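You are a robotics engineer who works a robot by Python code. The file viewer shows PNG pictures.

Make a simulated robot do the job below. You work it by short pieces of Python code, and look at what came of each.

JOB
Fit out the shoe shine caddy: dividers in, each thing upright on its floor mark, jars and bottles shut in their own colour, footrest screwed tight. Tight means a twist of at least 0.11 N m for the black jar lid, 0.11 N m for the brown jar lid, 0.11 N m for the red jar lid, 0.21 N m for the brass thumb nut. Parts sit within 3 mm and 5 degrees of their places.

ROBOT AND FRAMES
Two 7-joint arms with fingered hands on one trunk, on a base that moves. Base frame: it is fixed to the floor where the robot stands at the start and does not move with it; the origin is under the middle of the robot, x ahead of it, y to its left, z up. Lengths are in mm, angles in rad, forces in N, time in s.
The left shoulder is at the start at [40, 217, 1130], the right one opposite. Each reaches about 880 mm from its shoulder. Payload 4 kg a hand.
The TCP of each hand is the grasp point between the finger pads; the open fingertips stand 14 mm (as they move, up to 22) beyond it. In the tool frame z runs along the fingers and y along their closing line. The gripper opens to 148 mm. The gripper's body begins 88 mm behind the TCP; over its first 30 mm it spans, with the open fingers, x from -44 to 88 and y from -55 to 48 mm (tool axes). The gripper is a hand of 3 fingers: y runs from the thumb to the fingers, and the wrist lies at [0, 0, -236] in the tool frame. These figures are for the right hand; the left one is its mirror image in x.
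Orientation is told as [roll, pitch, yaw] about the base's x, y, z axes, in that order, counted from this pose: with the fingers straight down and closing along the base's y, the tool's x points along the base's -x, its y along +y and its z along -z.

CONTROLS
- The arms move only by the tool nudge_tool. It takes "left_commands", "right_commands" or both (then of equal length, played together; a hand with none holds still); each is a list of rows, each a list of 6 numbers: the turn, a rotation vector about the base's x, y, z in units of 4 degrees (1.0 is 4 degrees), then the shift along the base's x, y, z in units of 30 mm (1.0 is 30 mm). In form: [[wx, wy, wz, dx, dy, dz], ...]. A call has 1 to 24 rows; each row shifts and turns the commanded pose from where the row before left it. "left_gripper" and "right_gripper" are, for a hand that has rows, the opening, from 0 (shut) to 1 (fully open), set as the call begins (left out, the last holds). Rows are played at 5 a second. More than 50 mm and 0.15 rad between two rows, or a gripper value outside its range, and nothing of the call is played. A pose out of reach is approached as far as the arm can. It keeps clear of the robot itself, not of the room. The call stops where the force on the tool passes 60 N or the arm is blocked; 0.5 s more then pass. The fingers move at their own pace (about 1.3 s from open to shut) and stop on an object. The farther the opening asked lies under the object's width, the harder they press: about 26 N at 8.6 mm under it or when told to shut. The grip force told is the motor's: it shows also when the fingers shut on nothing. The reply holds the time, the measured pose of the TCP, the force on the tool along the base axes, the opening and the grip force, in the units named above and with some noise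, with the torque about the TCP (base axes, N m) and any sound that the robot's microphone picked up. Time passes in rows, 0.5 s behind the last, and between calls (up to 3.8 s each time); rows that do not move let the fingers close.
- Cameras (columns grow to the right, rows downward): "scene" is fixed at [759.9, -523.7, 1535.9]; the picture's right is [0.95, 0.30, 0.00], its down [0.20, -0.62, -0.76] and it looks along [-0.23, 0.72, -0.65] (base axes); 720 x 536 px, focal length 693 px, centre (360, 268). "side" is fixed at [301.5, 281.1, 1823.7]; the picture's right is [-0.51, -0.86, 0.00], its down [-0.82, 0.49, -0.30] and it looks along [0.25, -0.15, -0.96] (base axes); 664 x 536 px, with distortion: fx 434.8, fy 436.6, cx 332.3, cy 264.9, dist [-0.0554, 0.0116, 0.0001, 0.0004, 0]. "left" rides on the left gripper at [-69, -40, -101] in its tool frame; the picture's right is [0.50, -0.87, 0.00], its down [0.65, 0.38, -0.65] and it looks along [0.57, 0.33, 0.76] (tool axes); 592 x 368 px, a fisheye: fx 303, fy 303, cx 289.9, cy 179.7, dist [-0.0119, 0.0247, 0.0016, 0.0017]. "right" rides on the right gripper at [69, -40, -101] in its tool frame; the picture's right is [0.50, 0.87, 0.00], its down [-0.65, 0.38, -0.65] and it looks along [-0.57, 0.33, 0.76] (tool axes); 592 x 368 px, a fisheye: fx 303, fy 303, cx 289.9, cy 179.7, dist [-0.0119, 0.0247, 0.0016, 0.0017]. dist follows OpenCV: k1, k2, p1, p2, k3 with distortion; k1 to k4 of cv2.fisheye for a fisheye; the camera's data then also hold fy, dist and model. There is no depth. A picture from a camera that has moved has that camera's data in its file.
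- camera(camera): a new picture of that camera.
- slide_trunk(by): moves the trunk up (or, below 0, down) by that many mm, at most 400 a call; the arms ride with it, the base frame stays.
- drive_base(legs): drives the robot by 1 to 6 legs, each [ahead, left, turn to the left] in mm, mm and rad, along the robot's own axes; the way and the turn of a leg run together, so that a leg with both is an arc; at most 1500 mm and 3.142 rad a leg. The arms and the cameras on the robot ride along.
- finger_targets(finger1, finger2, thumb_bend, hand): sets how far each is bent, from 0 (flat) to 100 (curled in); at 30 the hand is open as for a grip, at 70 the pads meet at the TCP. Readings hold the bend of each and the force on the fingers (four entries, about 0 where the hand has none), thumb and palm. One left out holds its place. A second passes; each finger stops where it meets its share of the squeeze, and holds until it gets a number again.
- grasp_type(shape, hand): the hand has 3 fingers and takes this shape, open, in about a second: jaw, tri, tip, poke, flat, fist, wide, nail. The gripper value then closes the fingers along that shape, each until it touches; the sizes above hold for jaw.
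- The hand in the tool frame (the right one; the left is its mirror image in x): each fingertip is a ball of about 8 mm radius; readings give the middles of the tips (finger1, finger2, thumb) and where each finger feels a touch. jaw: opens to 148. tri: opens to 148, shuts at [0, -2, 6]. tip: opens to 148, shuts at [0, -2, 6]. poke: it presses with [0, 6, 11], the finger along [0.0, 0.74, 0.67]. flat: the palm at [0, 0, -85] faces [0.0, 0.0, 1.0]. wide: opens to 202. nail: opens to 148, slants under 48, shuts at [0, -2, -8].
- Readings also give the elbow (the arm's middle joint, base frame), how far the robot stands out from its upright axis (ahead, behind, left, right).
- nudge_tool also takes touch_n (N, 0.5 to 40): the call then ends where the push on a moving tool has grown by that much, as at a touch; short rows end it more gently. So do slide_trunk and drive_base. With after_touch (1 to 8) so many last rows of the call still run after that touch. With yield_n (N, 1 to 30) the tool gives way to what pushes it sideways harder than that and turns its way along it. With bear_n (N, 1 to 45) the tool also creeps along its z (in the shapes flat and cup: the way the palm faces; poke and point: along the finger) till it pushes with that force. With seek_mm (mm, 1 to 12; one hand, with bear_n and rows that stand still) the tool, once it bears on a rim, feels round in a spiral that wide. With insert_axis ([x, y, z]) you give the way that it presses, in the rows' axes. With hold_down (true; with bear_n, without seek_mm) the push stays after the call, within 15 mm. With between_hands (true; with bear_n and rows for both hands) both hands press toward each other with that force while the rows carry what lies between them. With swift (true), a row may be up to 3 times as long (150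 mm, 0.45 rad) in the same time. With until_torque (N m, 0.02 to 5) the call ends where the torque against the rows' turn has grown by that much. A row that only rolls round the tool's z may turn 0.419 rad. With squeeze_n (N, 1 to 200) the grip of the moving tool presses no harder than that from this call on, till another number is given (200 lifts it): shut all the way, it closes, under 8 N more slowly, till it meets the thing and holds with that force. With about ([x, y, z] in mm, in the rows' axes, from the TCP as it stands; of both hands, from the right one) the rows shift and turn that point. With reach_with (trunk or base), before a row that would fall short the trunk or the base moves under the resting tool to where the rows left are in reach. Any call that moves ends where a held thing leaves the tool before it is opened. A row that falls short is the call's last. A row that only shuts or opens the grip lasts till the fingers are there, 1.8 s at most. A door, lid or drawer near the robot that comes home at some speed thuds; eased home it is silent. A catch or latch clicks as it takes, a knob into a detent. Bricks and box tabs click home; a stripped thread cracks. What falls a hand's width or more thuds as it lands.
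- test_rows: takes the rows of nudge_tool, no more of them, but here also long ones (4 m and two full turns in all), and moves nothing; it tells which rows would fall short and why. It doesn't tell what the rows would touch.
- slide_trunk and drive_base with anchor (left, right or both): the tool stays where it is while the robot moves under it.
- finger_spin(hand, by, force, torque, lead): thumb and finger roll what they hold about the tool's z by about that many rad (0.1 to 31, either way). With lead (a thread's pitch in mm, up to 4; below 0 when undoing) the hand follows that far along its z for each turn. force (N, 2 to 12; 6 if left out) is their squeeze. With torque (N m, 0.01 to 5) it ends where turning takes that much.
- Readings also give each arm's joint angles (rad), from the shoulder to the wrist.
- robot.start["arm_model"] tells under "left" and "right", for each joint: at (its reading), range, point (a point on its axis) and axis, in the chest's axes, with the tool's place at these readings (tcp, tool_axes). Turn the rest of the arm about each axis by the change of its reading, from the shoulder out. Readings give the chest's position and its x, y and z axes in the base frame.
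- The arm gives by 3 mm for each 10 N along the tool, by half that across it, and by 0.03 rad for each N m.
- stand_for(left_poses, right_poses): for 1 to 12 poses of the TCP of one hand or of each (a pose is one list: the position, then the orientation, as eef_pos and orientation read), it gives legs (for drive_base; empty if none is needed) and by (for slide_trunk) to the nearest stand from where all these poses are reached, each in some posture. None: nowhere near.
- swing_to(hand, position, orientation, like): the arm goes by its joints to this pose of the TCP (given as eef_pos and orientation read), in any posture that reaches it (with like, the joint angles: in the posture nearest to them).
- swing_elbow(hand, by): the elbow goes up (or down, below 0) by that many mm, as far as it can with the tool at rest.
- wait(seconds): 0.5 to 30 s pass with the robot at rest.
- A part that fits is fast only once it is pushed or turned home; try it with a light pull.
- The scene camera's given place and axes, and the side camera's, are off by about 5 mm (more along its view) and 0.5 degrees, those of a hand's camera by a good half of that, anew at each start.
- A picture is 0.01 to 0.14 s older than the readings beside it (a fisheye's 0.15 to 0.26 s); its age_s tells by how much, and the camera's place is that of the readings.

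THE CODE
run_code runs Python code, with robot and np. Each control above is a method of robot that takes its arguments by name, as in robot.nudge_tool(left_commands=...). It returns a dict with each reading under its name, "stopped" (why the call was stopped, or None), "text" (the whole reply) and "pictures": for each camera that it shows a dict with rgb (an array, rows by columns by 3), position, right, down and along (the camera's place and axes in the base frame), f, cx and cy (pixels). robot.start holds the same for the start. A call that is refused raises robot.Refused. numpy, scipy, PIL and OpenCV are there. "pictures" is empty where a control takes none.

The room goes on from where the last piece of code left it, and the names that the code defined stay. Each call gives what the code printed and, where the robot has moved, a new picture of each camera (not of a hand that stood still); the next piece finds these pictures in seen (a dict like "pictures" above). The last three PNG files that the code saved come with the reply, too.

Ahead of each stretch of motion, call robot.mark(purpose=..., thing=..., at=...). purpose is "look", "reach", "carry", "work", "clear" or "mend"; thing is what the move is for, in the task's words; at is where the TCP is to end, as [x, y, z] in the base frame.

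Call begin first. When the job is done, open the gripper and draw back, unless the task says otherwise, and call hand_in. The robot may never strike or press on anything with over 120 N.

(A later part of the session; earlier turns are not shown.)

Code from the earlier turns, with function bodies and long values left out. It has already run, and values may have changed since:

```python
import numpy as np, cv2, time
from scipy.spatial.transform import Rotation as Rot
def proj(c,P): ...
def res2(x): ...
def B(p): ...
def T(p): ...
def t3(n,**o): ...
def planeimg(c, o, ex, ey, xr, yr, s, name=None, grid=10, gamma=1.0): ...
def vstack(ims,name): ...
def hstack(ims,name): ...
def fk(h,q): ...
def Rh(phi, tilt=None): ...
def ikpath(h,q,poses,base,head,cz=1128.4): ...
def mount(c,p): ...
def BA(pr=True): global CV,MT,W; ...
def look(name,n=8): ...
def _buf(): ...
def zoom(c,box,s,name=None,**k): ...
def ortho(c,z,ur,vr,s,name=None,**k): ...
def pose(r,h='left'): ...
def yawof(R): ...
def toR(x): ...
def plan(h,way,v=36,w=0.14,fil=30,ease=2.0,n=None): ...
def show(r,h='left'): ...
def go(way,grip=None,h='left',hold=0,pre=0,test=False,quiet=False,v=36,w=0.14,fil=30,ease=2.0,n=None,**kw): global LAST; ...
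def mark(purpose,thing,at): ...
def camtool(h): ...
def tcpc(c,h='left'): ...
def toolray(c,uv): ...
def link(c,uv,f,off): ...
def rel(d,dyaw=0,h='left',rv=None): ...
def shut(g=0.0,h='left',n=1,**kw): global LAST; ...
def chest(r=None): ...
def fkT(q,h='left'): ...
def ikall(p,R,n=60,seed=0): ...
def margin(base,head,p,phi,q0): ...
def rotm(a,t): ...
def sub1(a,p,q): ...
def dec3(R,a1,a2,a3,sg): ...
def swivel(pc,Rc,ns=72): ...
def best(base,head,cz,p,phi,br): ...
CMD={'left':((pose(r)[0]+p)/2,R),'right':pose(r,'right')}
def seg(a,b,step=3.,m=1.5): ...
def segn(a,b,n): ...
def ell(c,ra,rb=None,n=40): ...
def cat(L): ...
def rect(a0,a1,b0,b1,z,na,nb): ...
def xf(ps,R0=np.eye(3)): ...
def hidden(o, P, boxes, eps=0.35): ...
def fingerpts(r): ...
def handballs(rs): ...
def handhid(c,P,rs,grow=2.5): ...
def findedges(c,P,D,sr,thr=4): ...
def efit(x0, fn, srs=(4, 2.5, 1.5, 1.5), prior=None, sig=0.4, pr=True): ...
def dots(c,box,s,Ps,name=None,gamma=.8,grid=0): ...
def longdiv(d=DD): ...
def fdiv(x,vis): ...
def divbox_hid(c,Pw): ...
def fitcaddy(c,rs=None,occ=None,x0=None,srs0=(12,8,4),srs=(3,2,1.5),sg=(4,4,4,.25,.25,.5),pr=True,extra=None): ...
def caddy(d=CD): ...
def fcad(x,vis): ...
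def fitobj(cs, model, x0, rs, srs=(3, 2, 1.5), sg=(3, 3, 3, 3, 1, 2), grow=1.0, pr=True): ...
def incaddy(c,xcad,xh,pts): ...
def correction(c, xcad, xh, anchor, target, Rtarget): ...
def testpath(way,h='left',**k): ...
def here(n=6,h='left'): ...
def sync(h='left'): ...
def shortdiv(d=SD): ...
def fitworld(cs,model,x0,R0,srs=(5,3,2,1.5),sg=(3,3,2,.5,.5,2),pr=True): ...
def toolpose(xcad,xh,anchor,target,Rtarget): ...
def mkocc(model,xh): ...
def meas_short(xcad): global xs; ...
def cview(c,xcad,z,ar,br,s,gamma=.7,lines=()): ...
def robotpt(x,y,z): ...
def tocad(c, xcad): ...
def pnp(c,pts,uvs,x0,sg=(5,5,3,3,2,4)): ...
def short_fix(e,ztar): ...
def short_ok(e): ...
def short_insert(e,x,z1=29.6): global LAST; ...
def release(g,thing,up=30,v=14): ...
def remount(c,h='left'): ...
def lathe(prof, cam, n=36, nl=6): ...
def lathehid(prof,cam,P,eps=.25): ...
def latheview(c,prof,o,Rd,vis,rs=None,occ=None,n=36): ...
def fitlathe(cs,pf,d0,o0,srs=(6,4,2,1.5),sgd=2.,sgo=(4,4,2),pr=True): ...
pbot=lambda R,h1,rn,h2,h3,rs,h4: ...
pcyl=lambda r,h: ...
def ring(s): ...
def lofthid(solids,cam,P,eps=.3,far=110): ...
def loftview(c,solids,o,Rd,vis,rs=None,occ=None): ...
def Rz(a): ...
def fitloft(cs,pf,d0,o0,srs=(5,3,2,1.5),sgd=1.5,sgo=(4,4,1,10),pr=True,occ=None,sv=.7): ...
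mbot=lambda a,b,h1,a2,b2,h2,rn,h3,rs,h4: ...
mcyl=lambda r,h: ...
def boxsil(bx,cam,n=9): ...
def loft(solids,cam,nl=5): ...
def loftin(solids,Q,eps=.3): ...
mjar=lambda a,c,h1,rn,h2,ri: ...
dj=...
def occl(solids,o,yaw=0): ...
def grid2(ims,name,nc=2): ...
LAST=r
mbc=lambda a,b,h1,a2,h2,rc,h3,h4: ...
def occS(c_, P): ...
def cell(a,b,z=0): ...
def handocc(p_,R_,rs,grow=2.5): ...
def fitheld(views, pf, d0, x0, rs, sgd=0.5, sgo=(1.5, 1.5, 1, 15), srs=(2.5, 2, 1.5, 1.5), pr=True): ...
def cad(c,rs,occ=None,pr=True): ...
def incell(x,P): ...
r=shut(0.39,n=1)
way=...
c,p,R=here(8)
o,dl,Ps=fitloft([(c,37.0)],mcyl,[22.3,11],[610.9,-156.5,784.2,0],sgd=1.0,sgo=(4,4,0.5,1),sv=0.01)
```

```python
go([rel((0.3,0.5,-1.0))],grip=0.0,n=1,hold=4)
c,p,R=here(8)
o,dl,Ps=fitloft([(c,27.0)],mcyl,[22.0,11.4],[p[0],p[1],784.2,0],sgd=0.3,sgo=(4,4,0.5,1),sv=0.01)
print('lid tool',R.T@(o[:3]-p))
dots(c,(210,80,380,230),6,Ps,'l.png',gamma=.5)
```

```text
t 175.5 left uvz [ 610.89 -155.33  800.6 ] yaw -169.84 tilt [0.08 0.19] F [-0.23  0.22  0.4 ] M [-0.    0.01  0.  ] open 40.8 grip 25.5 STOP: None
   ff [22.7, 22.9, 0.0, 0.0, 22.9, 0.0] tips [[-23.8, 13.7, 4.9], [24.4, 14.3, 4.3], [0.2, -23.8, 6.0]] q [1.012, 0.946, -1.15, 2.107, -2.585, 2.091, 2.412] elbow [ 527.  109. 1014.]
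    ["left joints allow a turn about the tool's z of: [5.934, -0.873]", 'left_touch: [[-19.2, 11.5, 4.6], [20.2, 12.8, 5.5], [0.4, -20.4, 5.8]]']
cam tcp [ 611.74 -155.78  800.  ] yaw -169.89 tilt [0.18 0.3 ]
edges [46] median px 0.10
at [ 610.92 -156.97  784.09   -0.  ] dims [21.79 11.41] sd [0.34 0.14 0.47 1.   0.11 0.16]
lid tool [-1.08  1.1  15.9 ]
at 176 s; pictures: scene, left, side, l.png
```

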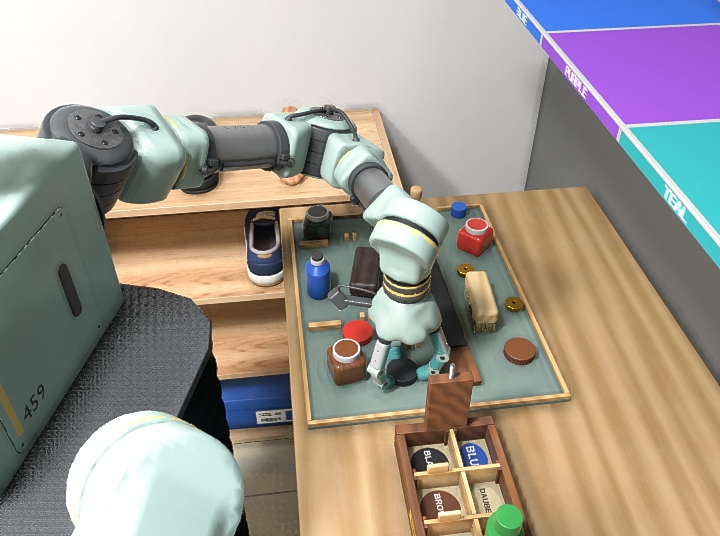

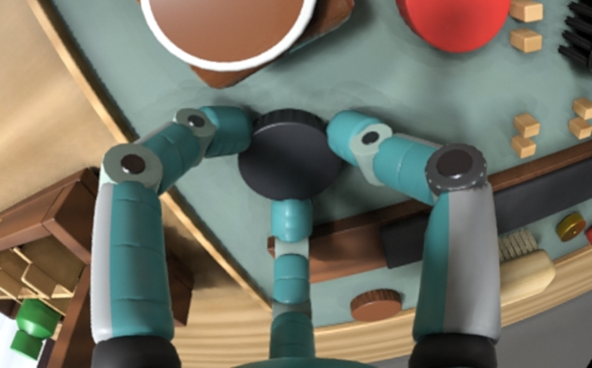

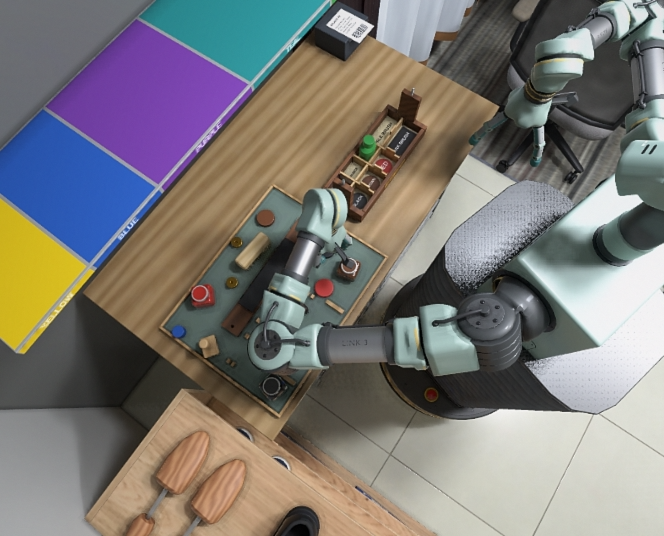

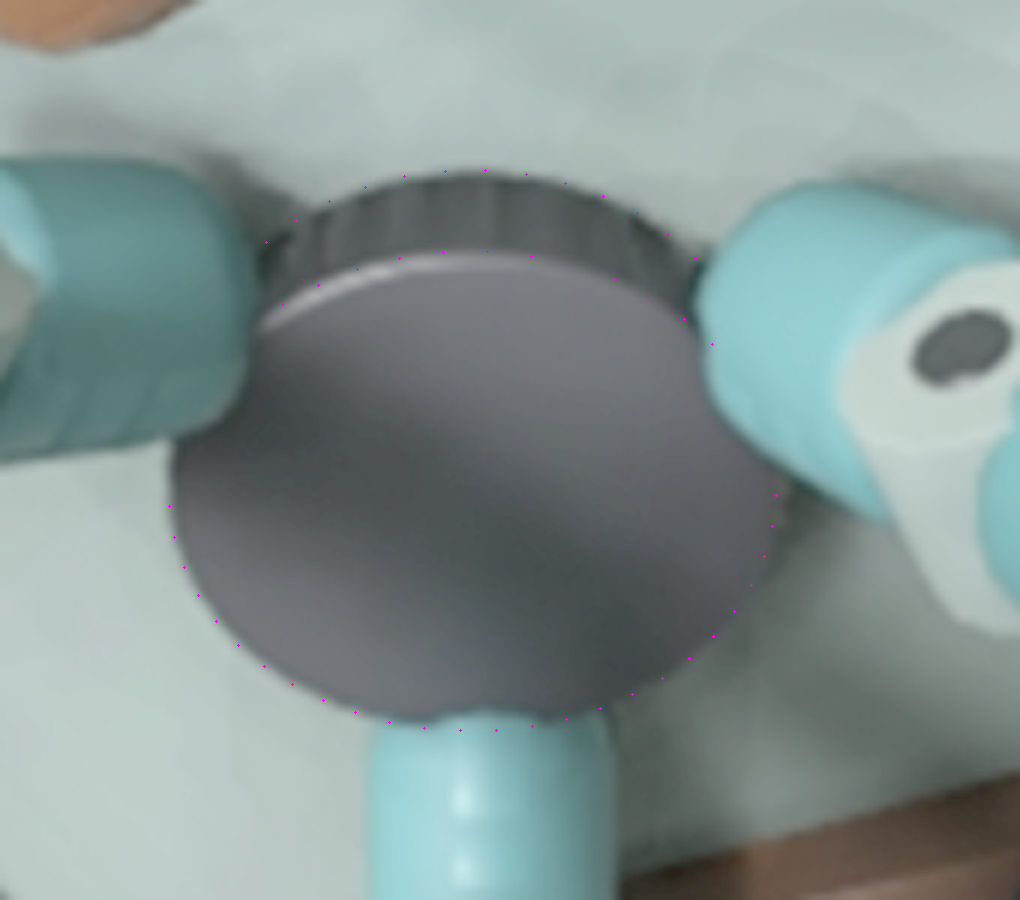

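```python
lidt=R.T@(o[:3]-p)
mark('carry','black jar lid',[522.8,180.2,859])
go([rel((0,0,14))],v=8,ease=1,quiet=True)
assert LAST['left_gripper_width']>38
off=-(Rh(268)@lidt); tg=np.array([522.8+off[0],180.2+off[1],859])
way=[([608,-145,890],Rh(196)),([tg[0]+3,tg[1]-10,895],Rh(262)),(tg,Rh(268))]
testpath(way)
go(way,hold=5,fil=25)
c,p,R=here(8)
zoom(c,(200,40,380,220),5,'l.png',gamma=.7)
```

```text
4 every row is in reach
t 180.5 left uvz [522.51 183.03 856.5 ] yaw -92.09 tilt [-0.34  0.07] F [-0.29 -0.86 -0.1 ] M [0.   0.01 0.03] open 41.2 grip 25.8 STOP: None
   ff [23.6, 24.0, 0.0, 0.0, 21.9, 0.0] tips [[-23.0, 15.5, 4.3], [24.4, 14.3, 4.3], [-0.5, -23.1, 4.6]] q [1.477, 1.92, -1.63, 2.042, -2.131, 1.712, 3.011] elbow [ 259.  271. 1135.]
    ["left joints allow a turn about the tool's z of: [6.109, 0.0]", 'left_touch: [[-18.7, 12.1, 4.0], [21.2, 13.0, 3.7], [-0.2, -19.1, 4.1]]']
cam tcp [522.42 183.44 857.83] yaw -92.05 tilt [-0.23 -0.  ]
at 181 s; pictures: scene, left, side, l.png
```

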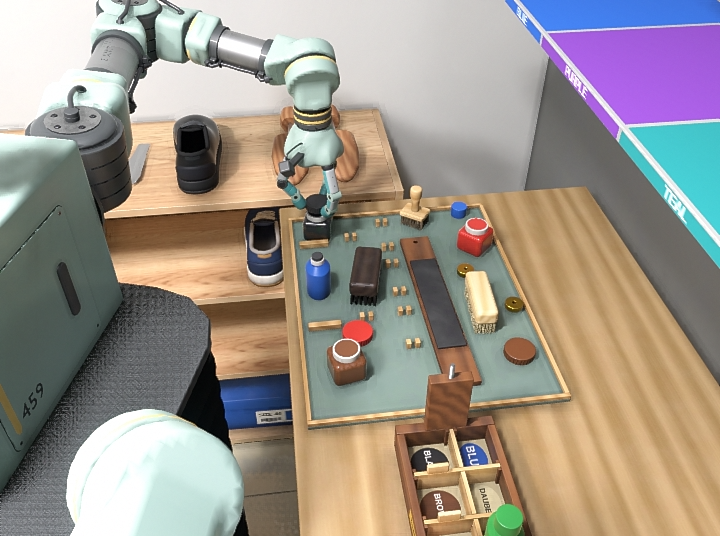

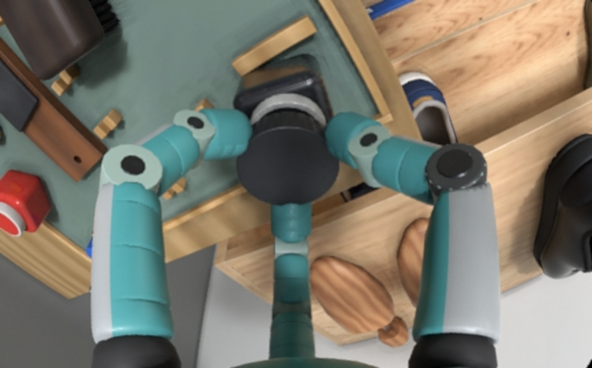

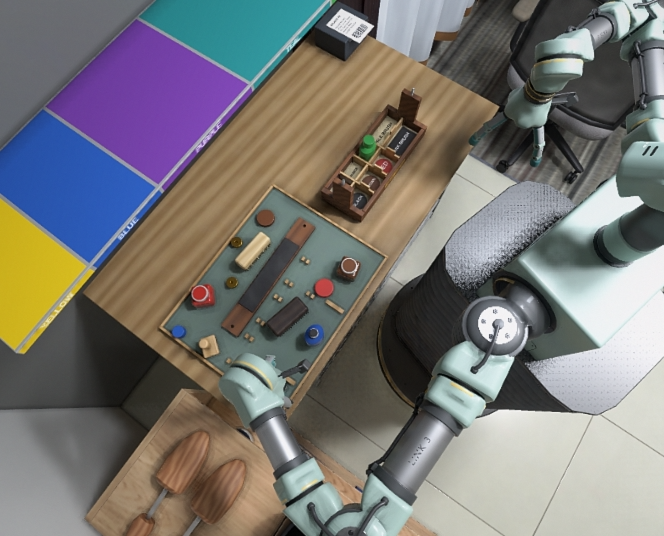

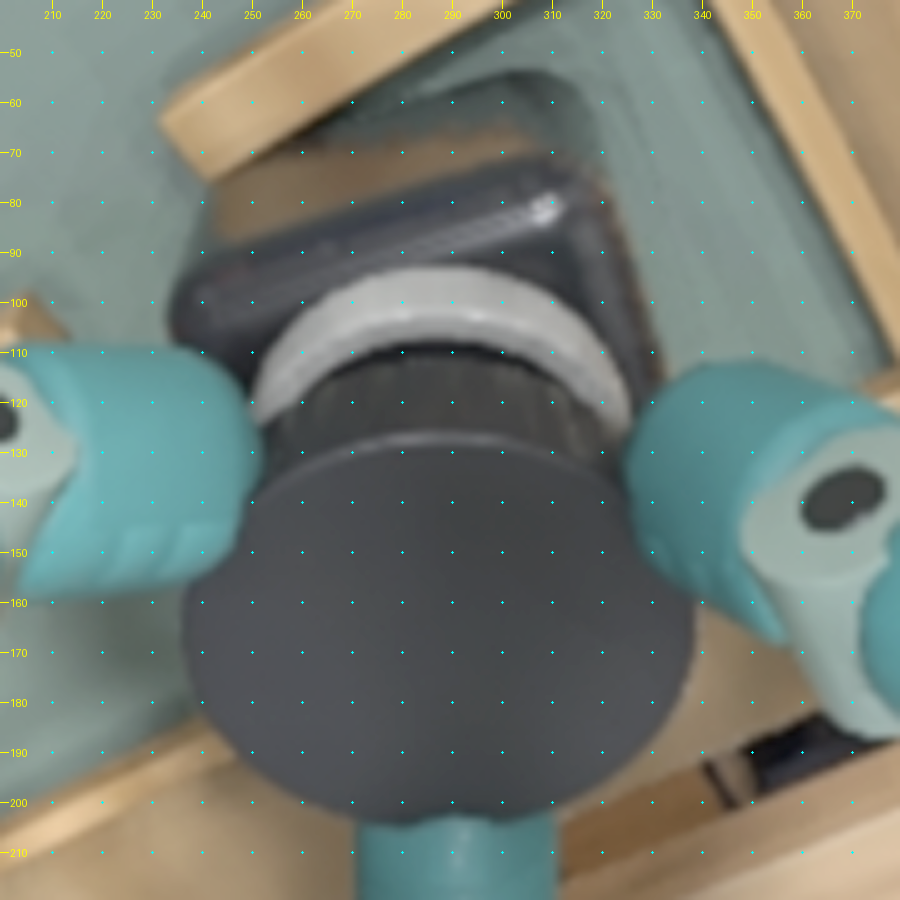

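```python
def fitlid(c,rs,dims,x0,sg=(2,2,2,3,3),sgd=0.15,srs=(3,2,1.5,1.5),pf=None,pr=True):
    # x: offset from the TCP in table axes, tilt rotvec (deg) about u, v
    pf=pf or mcyl; p_,R_=tcpc(c); X0=np.r_[x0,0,0,dims]
    def f(x,vis): return [loftview(c,pf(*x[5:]),p_+x[:3],Rot.from_rotvec([x[3],x[4],0],degrees=True).as_matrix(),vis,rs)]
    x,sd=efit(X0,f,srs=srs,prior=lambda x:np.r_[(x[:5]-X0[:5])/np.array(sg),(x[5:]-X0[5:])/sgd],pr=pr)
    if pr: print('lid off',x[:3],'tilt rv',x[3:5],'dims',x[5:],'sd',sd[:5])
    q=f(x,True)[0]; return x,q[1][q[3]]
c=look('left',16)
xl,Pl=fitlid(c,27.0,[21.8,11.4],R@lidt+[0,0,1])
ol=p+xl[:3]
oj,d2,Pj=fitloft([(c,27.0)],mjar,dj,[522.8,180.2,784.2,-13],sgd=0.15,sgo=(4,4,0.7,5),sv=0.01,srs=(3,2,1.5,1.5),occ=occl(mcyl(22.6,12),ol-[0,0,.5]))
print('jar-lid',oj[:3]-ol)
dots(c,(220,45,360,215),7,[Pl]+Pj,'l.png',gamma=.6)
S=look('scene',12)
os_,_,Ps=fitloft([(S,None)],mjar,dj,list(oj),sgd=0.15,sgo=(4,4,0.5,5),sv=0.01,srs=(2,1.5,1.5),occ=lambda c_,P:handocc(p,R,27.)(c_,P)|occl(mcyl(24,12),ol-[0,0,.5])(c_,P))
dots(S,(290,180,345,250),14,Ps,'s.png',gamma=.6)
```

```text
edges [45] median px 0.10
lid off [  1.6   -1.17 -13.36] tilt rv [-0.77 -0.49] dims [21.82 11.44] sd [0.28 0.45 0.67 0.36 0.49]
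edges [72] median px 0.19
at [522.25 179.47 784.48 -14.29] dims [23.15  7.3  42.35 18.85 51.11 15.91] sd [0.16 0.24 0.55 0.44 0.09 0.14 0.14 0.09 0.14 0.11]
jar-lid [ -1.78  -2.8  -59.99]
edges [97] median px 0.37
at [523.1  179.23 784.38 -14.03] dims [23.01  7.44 42.21 18.73 51.12 15.99] sd [0.21 0.75 0.49 1.32 0.13 0.15 0.14 0.13 0.15 0.15]
at 181 s; pictures: l.png, s.png
```

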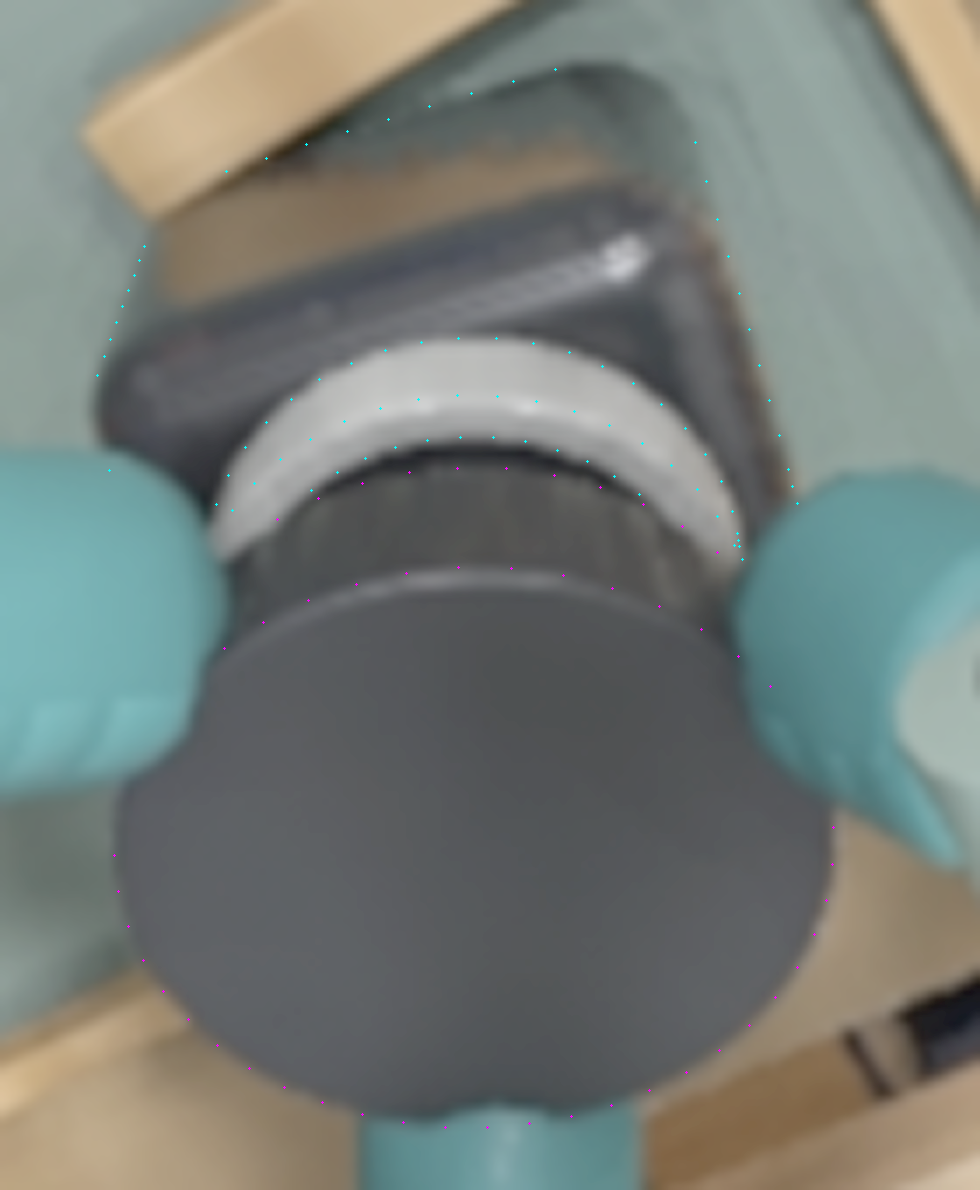

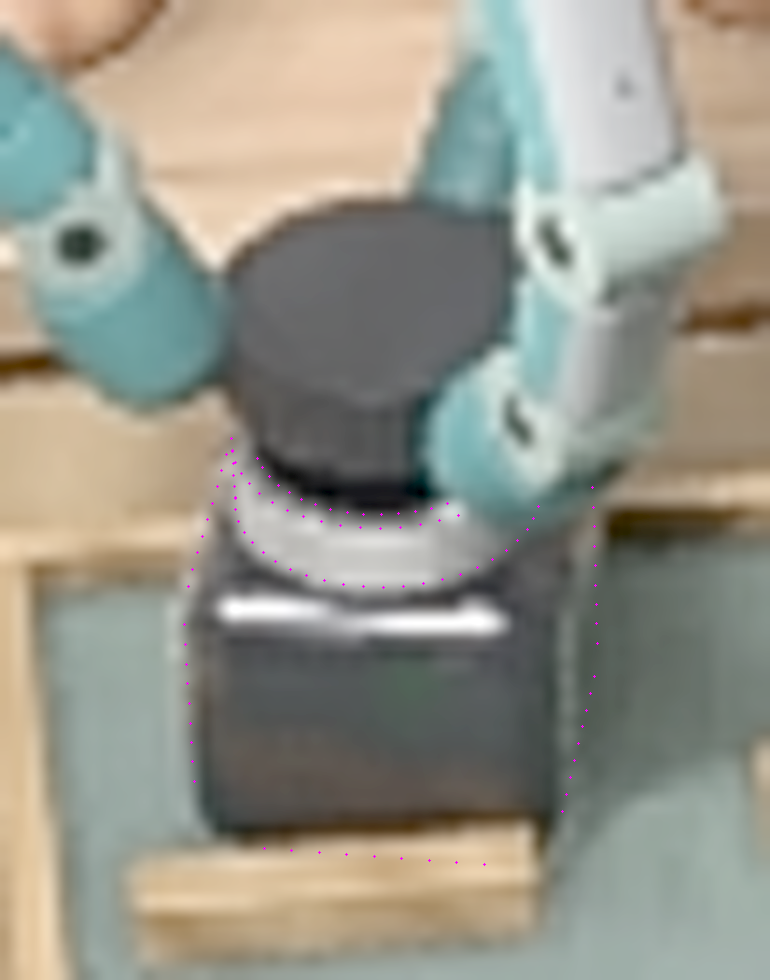

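```python
lidt=np.array([-0.2,2.1,14.4])
mark('work','black jar lid',[520.4,180.2,845])
go([rel((-2.1,-3.2,-4)),rel((-2.1,-3.2,-20))],v=2.5,ease=0,fil=1.5,touch_n=2.5)
c,p,R=here(12)
print('lid bottom',p+R@lidt)
oj,d2,Pj=fitloft([(c,27.0)],mjar,dj,[522.5,179.7,784.2,-14],sgd=0.1,sgo=(4,4,0.7,5),sv=0.01,srs=(3,2,1.5,1.5),occ=occl(mcyl(22.6,12),p+R@lidt-[0,0,.5]))
dots(c,(220,45,360,215),6,Pj,'l.png',gamma=.6)
```

```text
t 182.7 left uvz [519.15 179.63 844.  ] yaw -92.09 tilt [-0.34  0.07] F [-0.19  0.53  0.2 ] M [0.07 0.01 0.01] open 41.4 grip 26.1 STOP: stopped in row 9 (left hand): the force on the tool changed by as much as was asked; the commanded pose now lies on the row's line, as far along as the tool got
   ff [24.4, 26.2, 0.0, 0.0, 21.9, 0.0] tips [[-23.0, 15.5, 4.3], [24.2, 13.8, 4.5], [-0.5, -23.1, 4.6]] q [1.611, 1.92, -1.751, 2.054, -2.189, 1.751, 3.007] elbow [ 256.  270. 1117.]
    ["left joints allow a turn about the tool's z of: [6.109, 0.0]", "stopped in row 9 (left hand): the force on the tool changed by as much as was asked; the commanded pose now lies on the row's line, as far along as the tool got", 'left_touch: [[-19.4, 13.1, 3.5], [19.6, 12.9, 4.5], [0.3, -19.8, 3.8]]']
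cam tcp [520.64 180.84 844.46] yaw -92.15 tilt [-0.36 -0.06]
lid bottom [522.64 180.55 830.05]
edges [21] median px 0.28
at [522.8  179.94 783.38 -14.85] dims [23.05  7.4  42.3  18.86 51.11 15.84] sd [0.2  0.26 0.6  0.77 0.08 0.1  0.1  0.1  0.1  0.1 ]
at 183 s; pictures: scene, left, side, l.png
```

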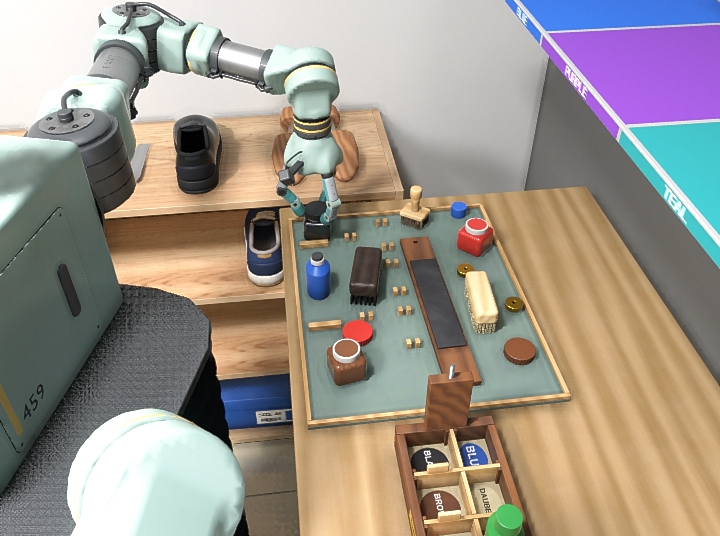

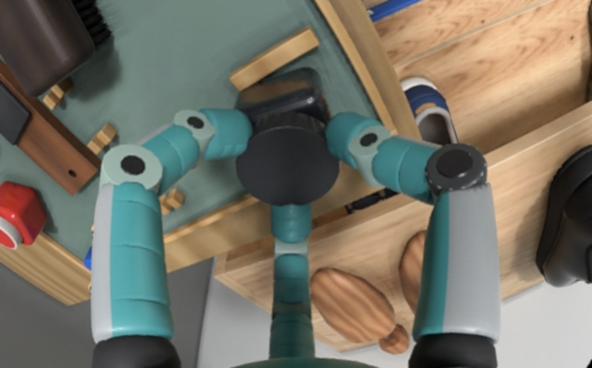

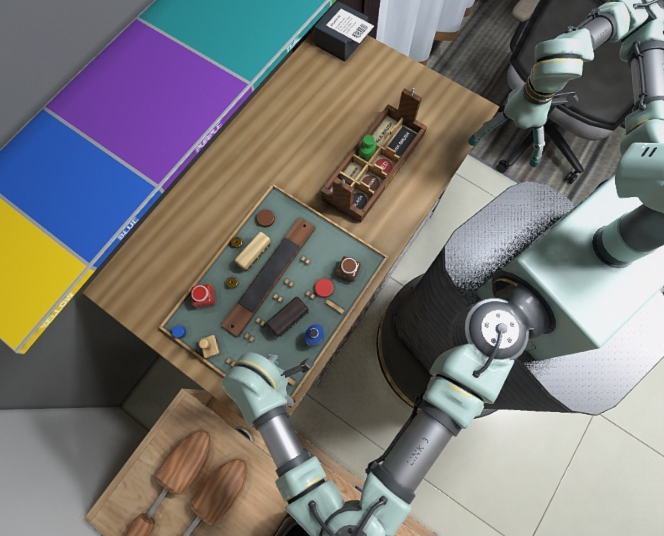

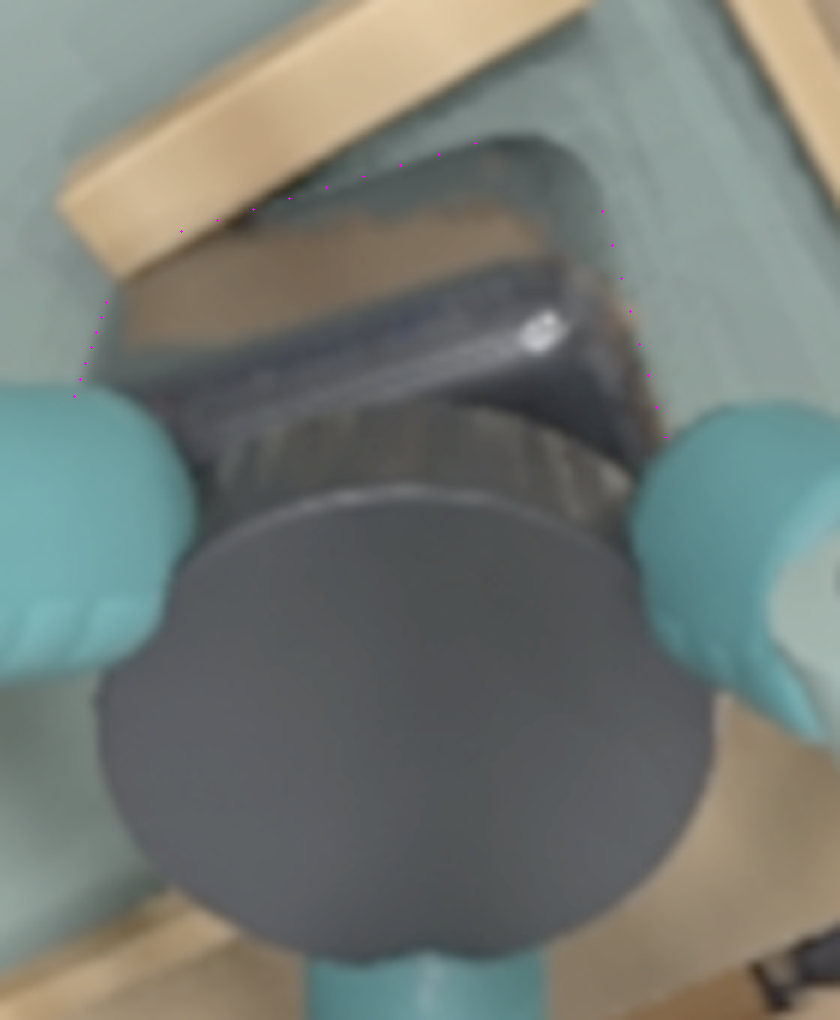

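```python
def twist(deg,step=8,bear=10,tq=0.17,ct=None,hold=0,**kw):
    global LAST
    n=int(np.ceil(abs(deg)/step)); p_,R_=pose(LAST); ab=B(R_@np.r_[(lidt if ct is None else ct)[:2],0])
    rows=[[0,0,float(-deg/n/4),0,0,0]]*n+[[0.]*6]*hold
    a=dict(left_commands=rows,about=[float(x) for x in ab])
    if bear: a['bear_n']=bear
    if tq: a['until_torque']=tq
    r=robot.nudge_tool(**a,**kw); LAST=r; CMD['left']=pose(r); show(r); return r
def jaryaw(o0,lidh=54,pr=True,n=10,rs=27.):
    S=look('scene',n); c=look('left',n); p_,R_=tcpc(c); ol=p_+R_@lidt
    occ=lambda c_,P:handocc(p_,R_,rs)(c_,P)|occl(mcyl(23,12.5),ol-[0,0,.5])(c_,P)
    o,_,Ps=fitloft([(c,None),(S,None)],mjar,dj,list(o0),sgd=0.1,sgo=(3,3,0.7,10),sv=0.7,srs=(4,3,2,1.5),occ=occ,pr=False)
    print('jar',o,'lid',ol); u,v=proj(S,B(o[None,:3]+[0,0,30]))[0].astype(int)
    hstack([dots(c,(220,45,360,215),5,[Ps[0]],gamma=.6),dots(S,(u-35,v-45,u+35,v+35),10,[Ps[1]],gamma=.6)],'j.png'); return o
twist(192,bear=10,tq=0.15)
oj=jaryaw([522.8,179.9,784.2,-14.5])
```

```text
t 188.1 left uvz [525.78 177.97 842.6 ] yaw 75.84 tilt [ 0.21 -0.11] F [0.26 1.98 8.  ] M [ 0.08 -0.04  0.02] open 42.5 grip 25.8 STOP: None
   ff [27.6, 25.5, 0.0, 0.0, 21.2, 0.0] tips [[-23.6, 14.3, 4.9], [21.6, 15.9, 4.1], [-0.5, -23.1, 4.6]] q [1.023, 1.909, -1.384, 2.042, -1.965, 1.405, -0.195] elbow [ 275.  264. 1181.]
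    ["left joints allow a turn about the tool's z of: [2.793, -3.316]", 'left_touch: [[-21.2, 11.9, 3.4], [19.4, 13.7, 3.4], [-0.1, -20.3, 4.0]]']
jar [521.46 182.99 784.02  -3.16] lid [523.28 178.53 826.32]
at 188 s; pictures: scene, left, side, j.png
```

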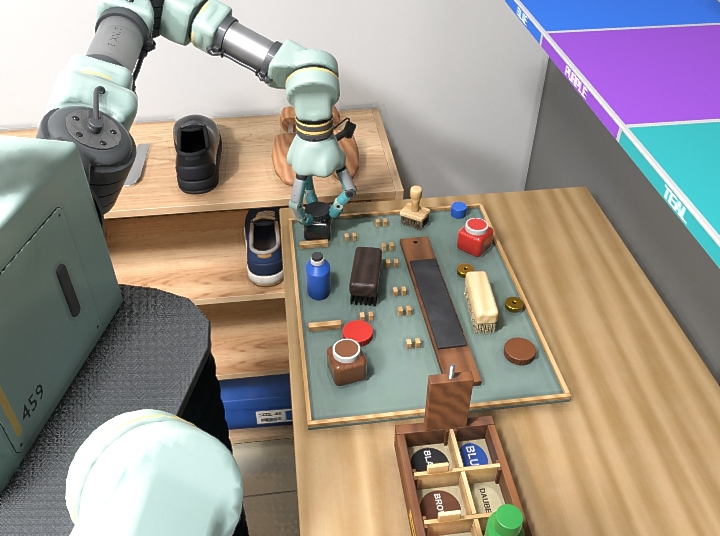

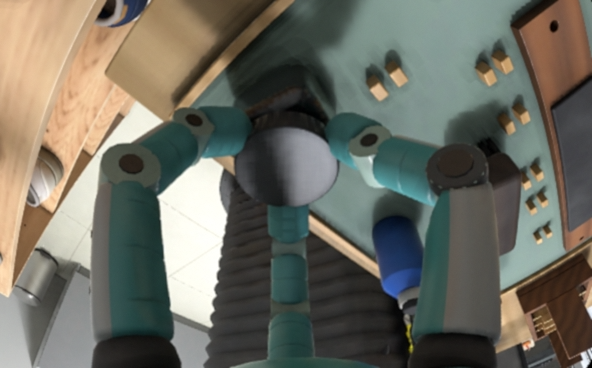

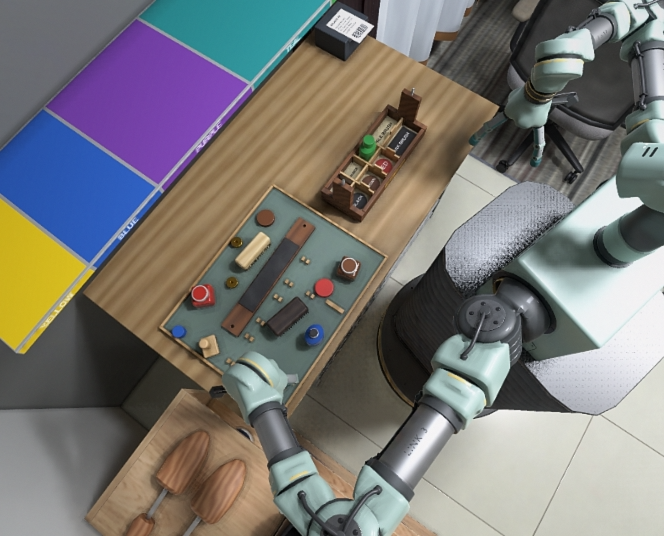

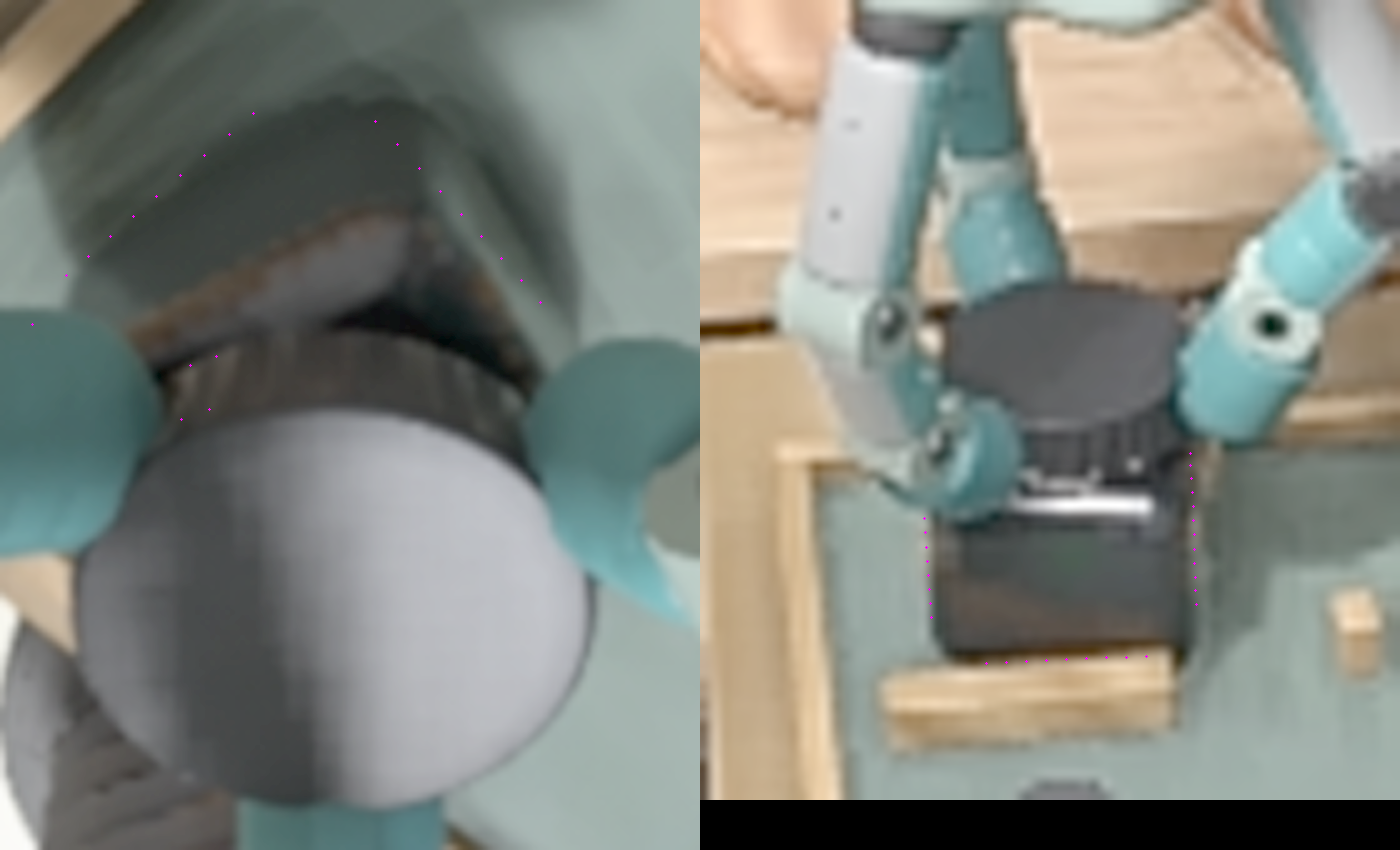

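```python
r=twist(156,step=6.5,bear=15,tq=0.17)
print(r.get('left_mean force'))
S=look('scene',8); c=look('left',8)
hstack([zoom(c,(220,45,360,215),5,gamma=.6,grid=0),zoom(S,(283,180,353,260),10,gamma=.6,grid=0)],'j.png')
```

```text
t 190.5 left uvz [524.01 177.25 841.4 ] yaw 27.65 tilt [0.36 0.19] F [-1.21  0.24  3.3 ] M [-0.06 -0.03  0.01] open 42.3 grip 26.1 STOP: stopped in row 9 (left hand): the torque grew by the amount asked; the commanded pose is now the measured one
   ff [28.1, 22.9, 0.1, 0.1, 22.7, 0.0] tips [[-24.1, 15.6, 4.9], [21.6, 15.9, 4.1], [-0.5, -23.1, 4.6]] q [0.89, 1.923, -1.304, 2.054, -1.925, 1.328, -1.0] elbow [ 282.  258. 1194.]
    ["left joints allow a turn about the tool's z of: [2.094, -4.189]", 'stopped in row 9 (left hand): the torque grew by the amount asked; the commanded pose is now the measured one', 'left_touch: [[-19.3, 12.5, 4.5], [18.6, 13.9, 3.0], [-0.8, -20.4, 3.6]]']
None
at 190 s; pictures: scene, left, side, j.png
```

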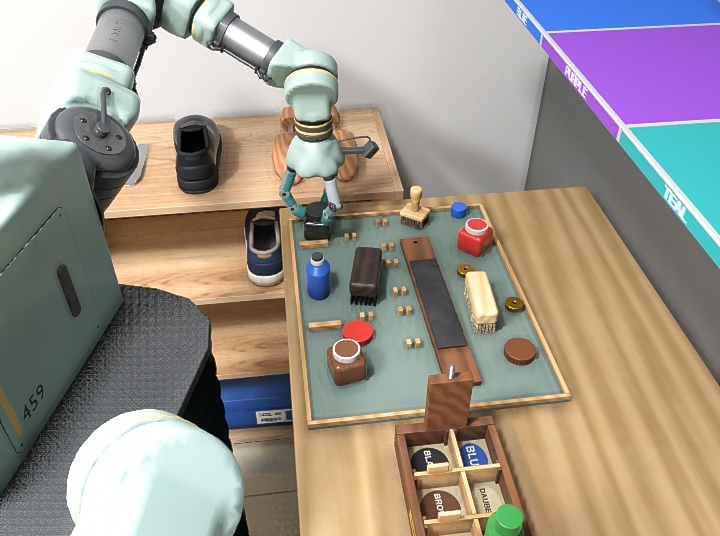

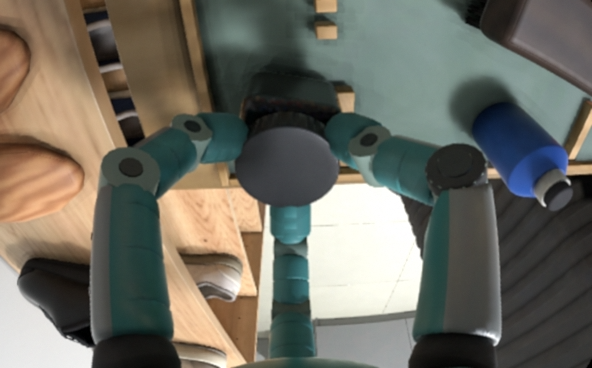

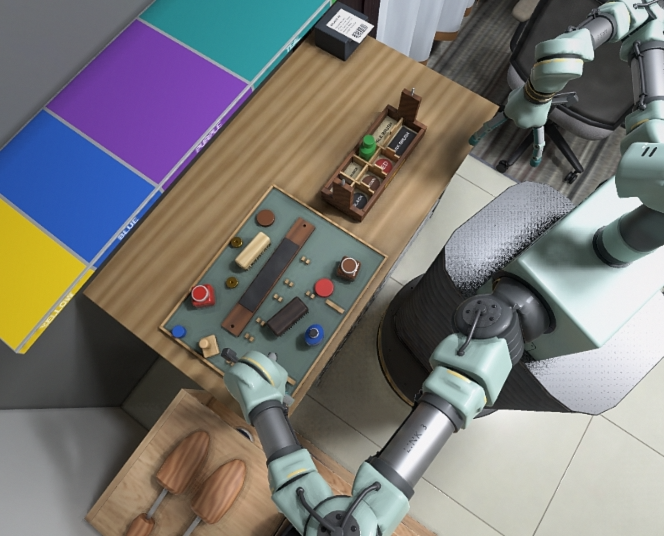

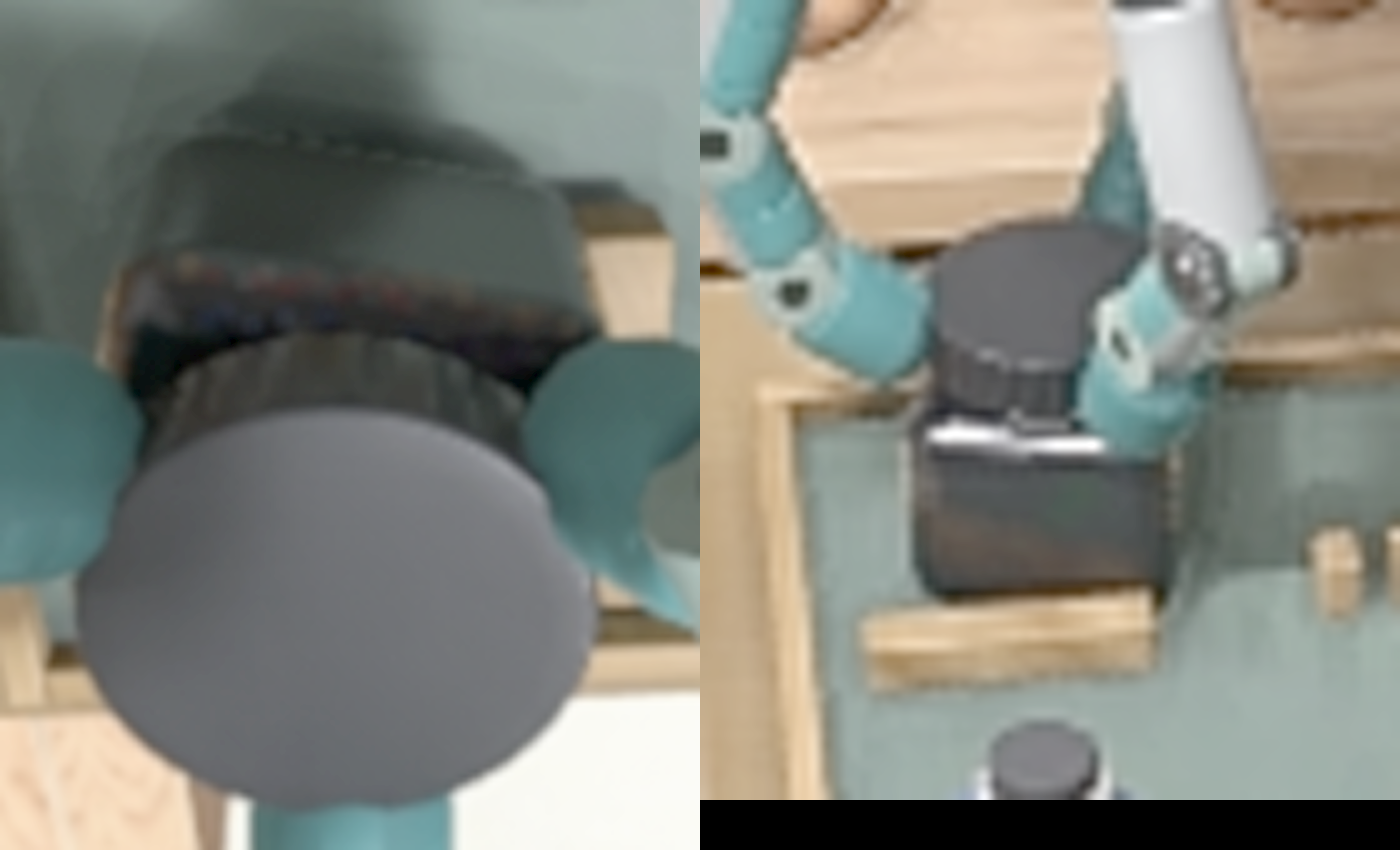

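```python
c0=c
r=twist(18,step=1.5,bear=18,tq=0.2)
S=look('scene',8); c=look('left',8)
a=ortho(c0,826,(490,570),(140,220),8,gamma=.6); b=ortho(c,826,(490,570),(140,220),8,gamma=.6)
hstack([a,b],'j.png')
```

```text
t 195.2 left uvz [526.09 177.94 840.2 ] yaw 9.89 tilt [0.66 0.23] F [-0.08  1.25 17.6 ] M [-0.05 -0.05  0.15] open 42.4 grip 25.7 STOP: None
   ff [32.1, 30.2, 0.1, 0.1, 29.6, 0.0] tips [[-21.5, 18.1, 4.4], [23.8, 12.9, 4.1], [-0.5, -23.1, 4.6]] q [0.845, 1.925, -1.279, 2.049, -1.909, 1.293, -1.302] elbow [ 284.  260. 1198.]
    ["left joints allow a turn about the tool's z of: [1.745, -4.363]", 'left_touch: [[-19.1, 14.0, 5.9], [19.8, 12.3, 3.7], [-1.4, -19.5, 5.5]]']
at 195 s; pictures: scene, left, side, j.png
```

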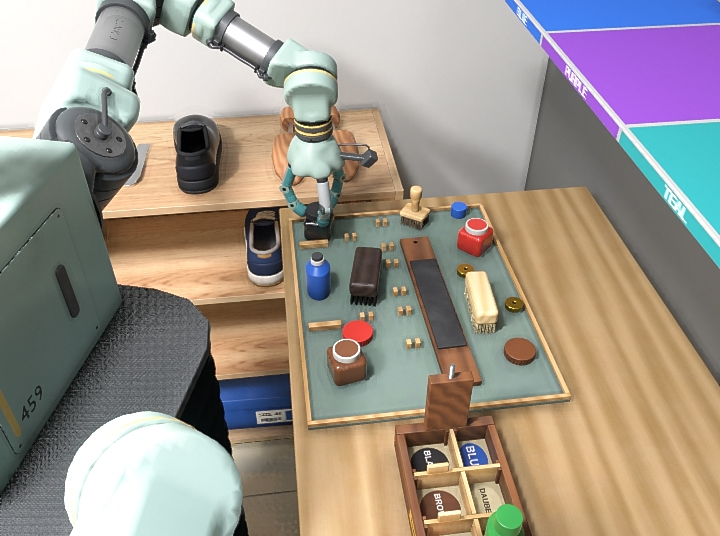

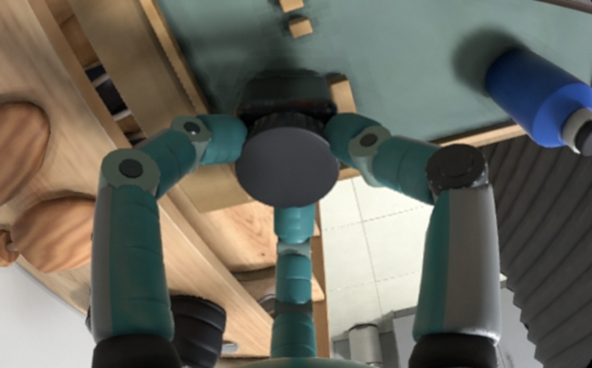

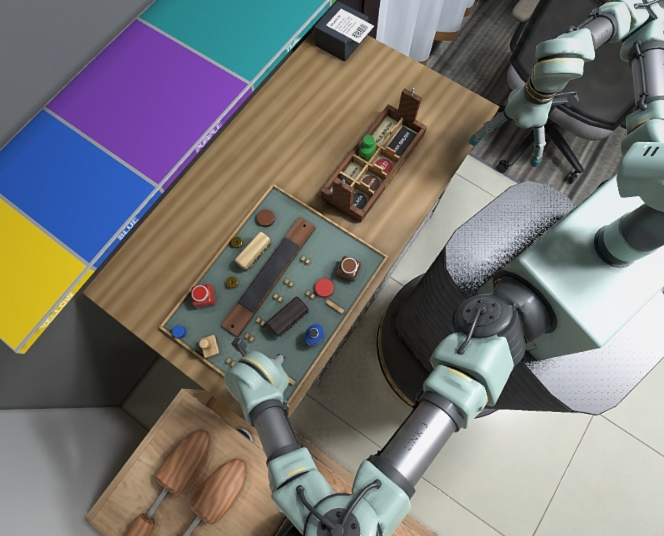

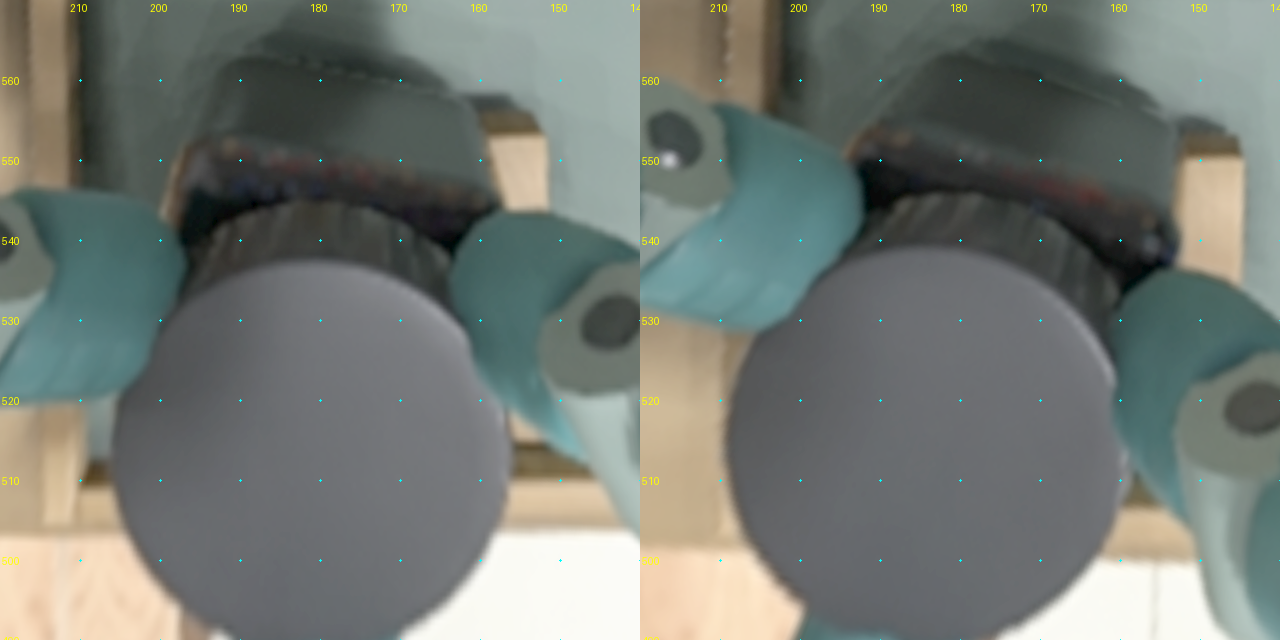

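```python
c0=c
r=robot.nudge_tool(left_commands=[[0.]*6]*2,bear_n=29); LAST=r; show(r)
r=twist(10,step=1.5,bear=29,tq=0.16,hold=2)
S=look('scene',8); c=look('left',8)
a=ortho(c0,826,(490,570),(140,220),8,gamma=.6); b=ortho(c,826,(490,570),(140,220),8,gamma=.6)
hstack([a,b],'j.png'); zoom(S,(283,180,353,260),12,'s.png',gamma=.6,grid=0)
```

```text
t 195.8 left uvz [525.96 177.89 840.1 ] yaw 9.61 tilt [0.9  0.15] F [ 1.27  0.84 24.4 ] M [-0.02  0.03  0.14] open 42.4 grip 25.7 STOP: None
   ff [33.2, 33.3, 0.0, 0.0, 31.9, 0.1] tips [[-21.5, 18.1, 4.4], [23.8, 12.9, 4.1], [-0.5, -23.1, 4.6]] q [0.845, 1.925, -1.285, 2.046, -1.908, 1.286, -1.302] elbow [ 283.  262. 1202.]
    ["left joints allow a turn about the tool's z of: [1.745, -4.363]", 'left_touch: [[-18.7, 15.3, 6.2], [19.4, 12.5, 4.2], [-0.4, -20.3, 6.0]]']
t 197.8 left uvz [524.17 177.62 841.8 ] yaw -0.19 tilt [1.15 0.51] F [ 0.46  2.88 27.  ] M [0.13 0.15 0.16] open 42.9 grip 25.5 STOP: None
   ff [37.3, 40.5, 0.1, 0.1, 25.8, 0.0] tips [[-19.8, 18.9, 4.3], [25.0, 10.4, 3.5], [-0.5, -23.1, 4.6]] q [0.819, 1.927, -1.271, 2.051, -1.908, 1.271, -1.461] elbow [ 286.  258. 1204.]
    ["left joints allow a turn about the tool's z of: [1.571, -4.538]", 'left_touch: [[-18.0, 15.6, 6.2], [21.1, 9.9, 5.7], [0.1, -20.0, 4.5]]']
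at 198 s; pictures: scene, left, side, j.png, s.png
```

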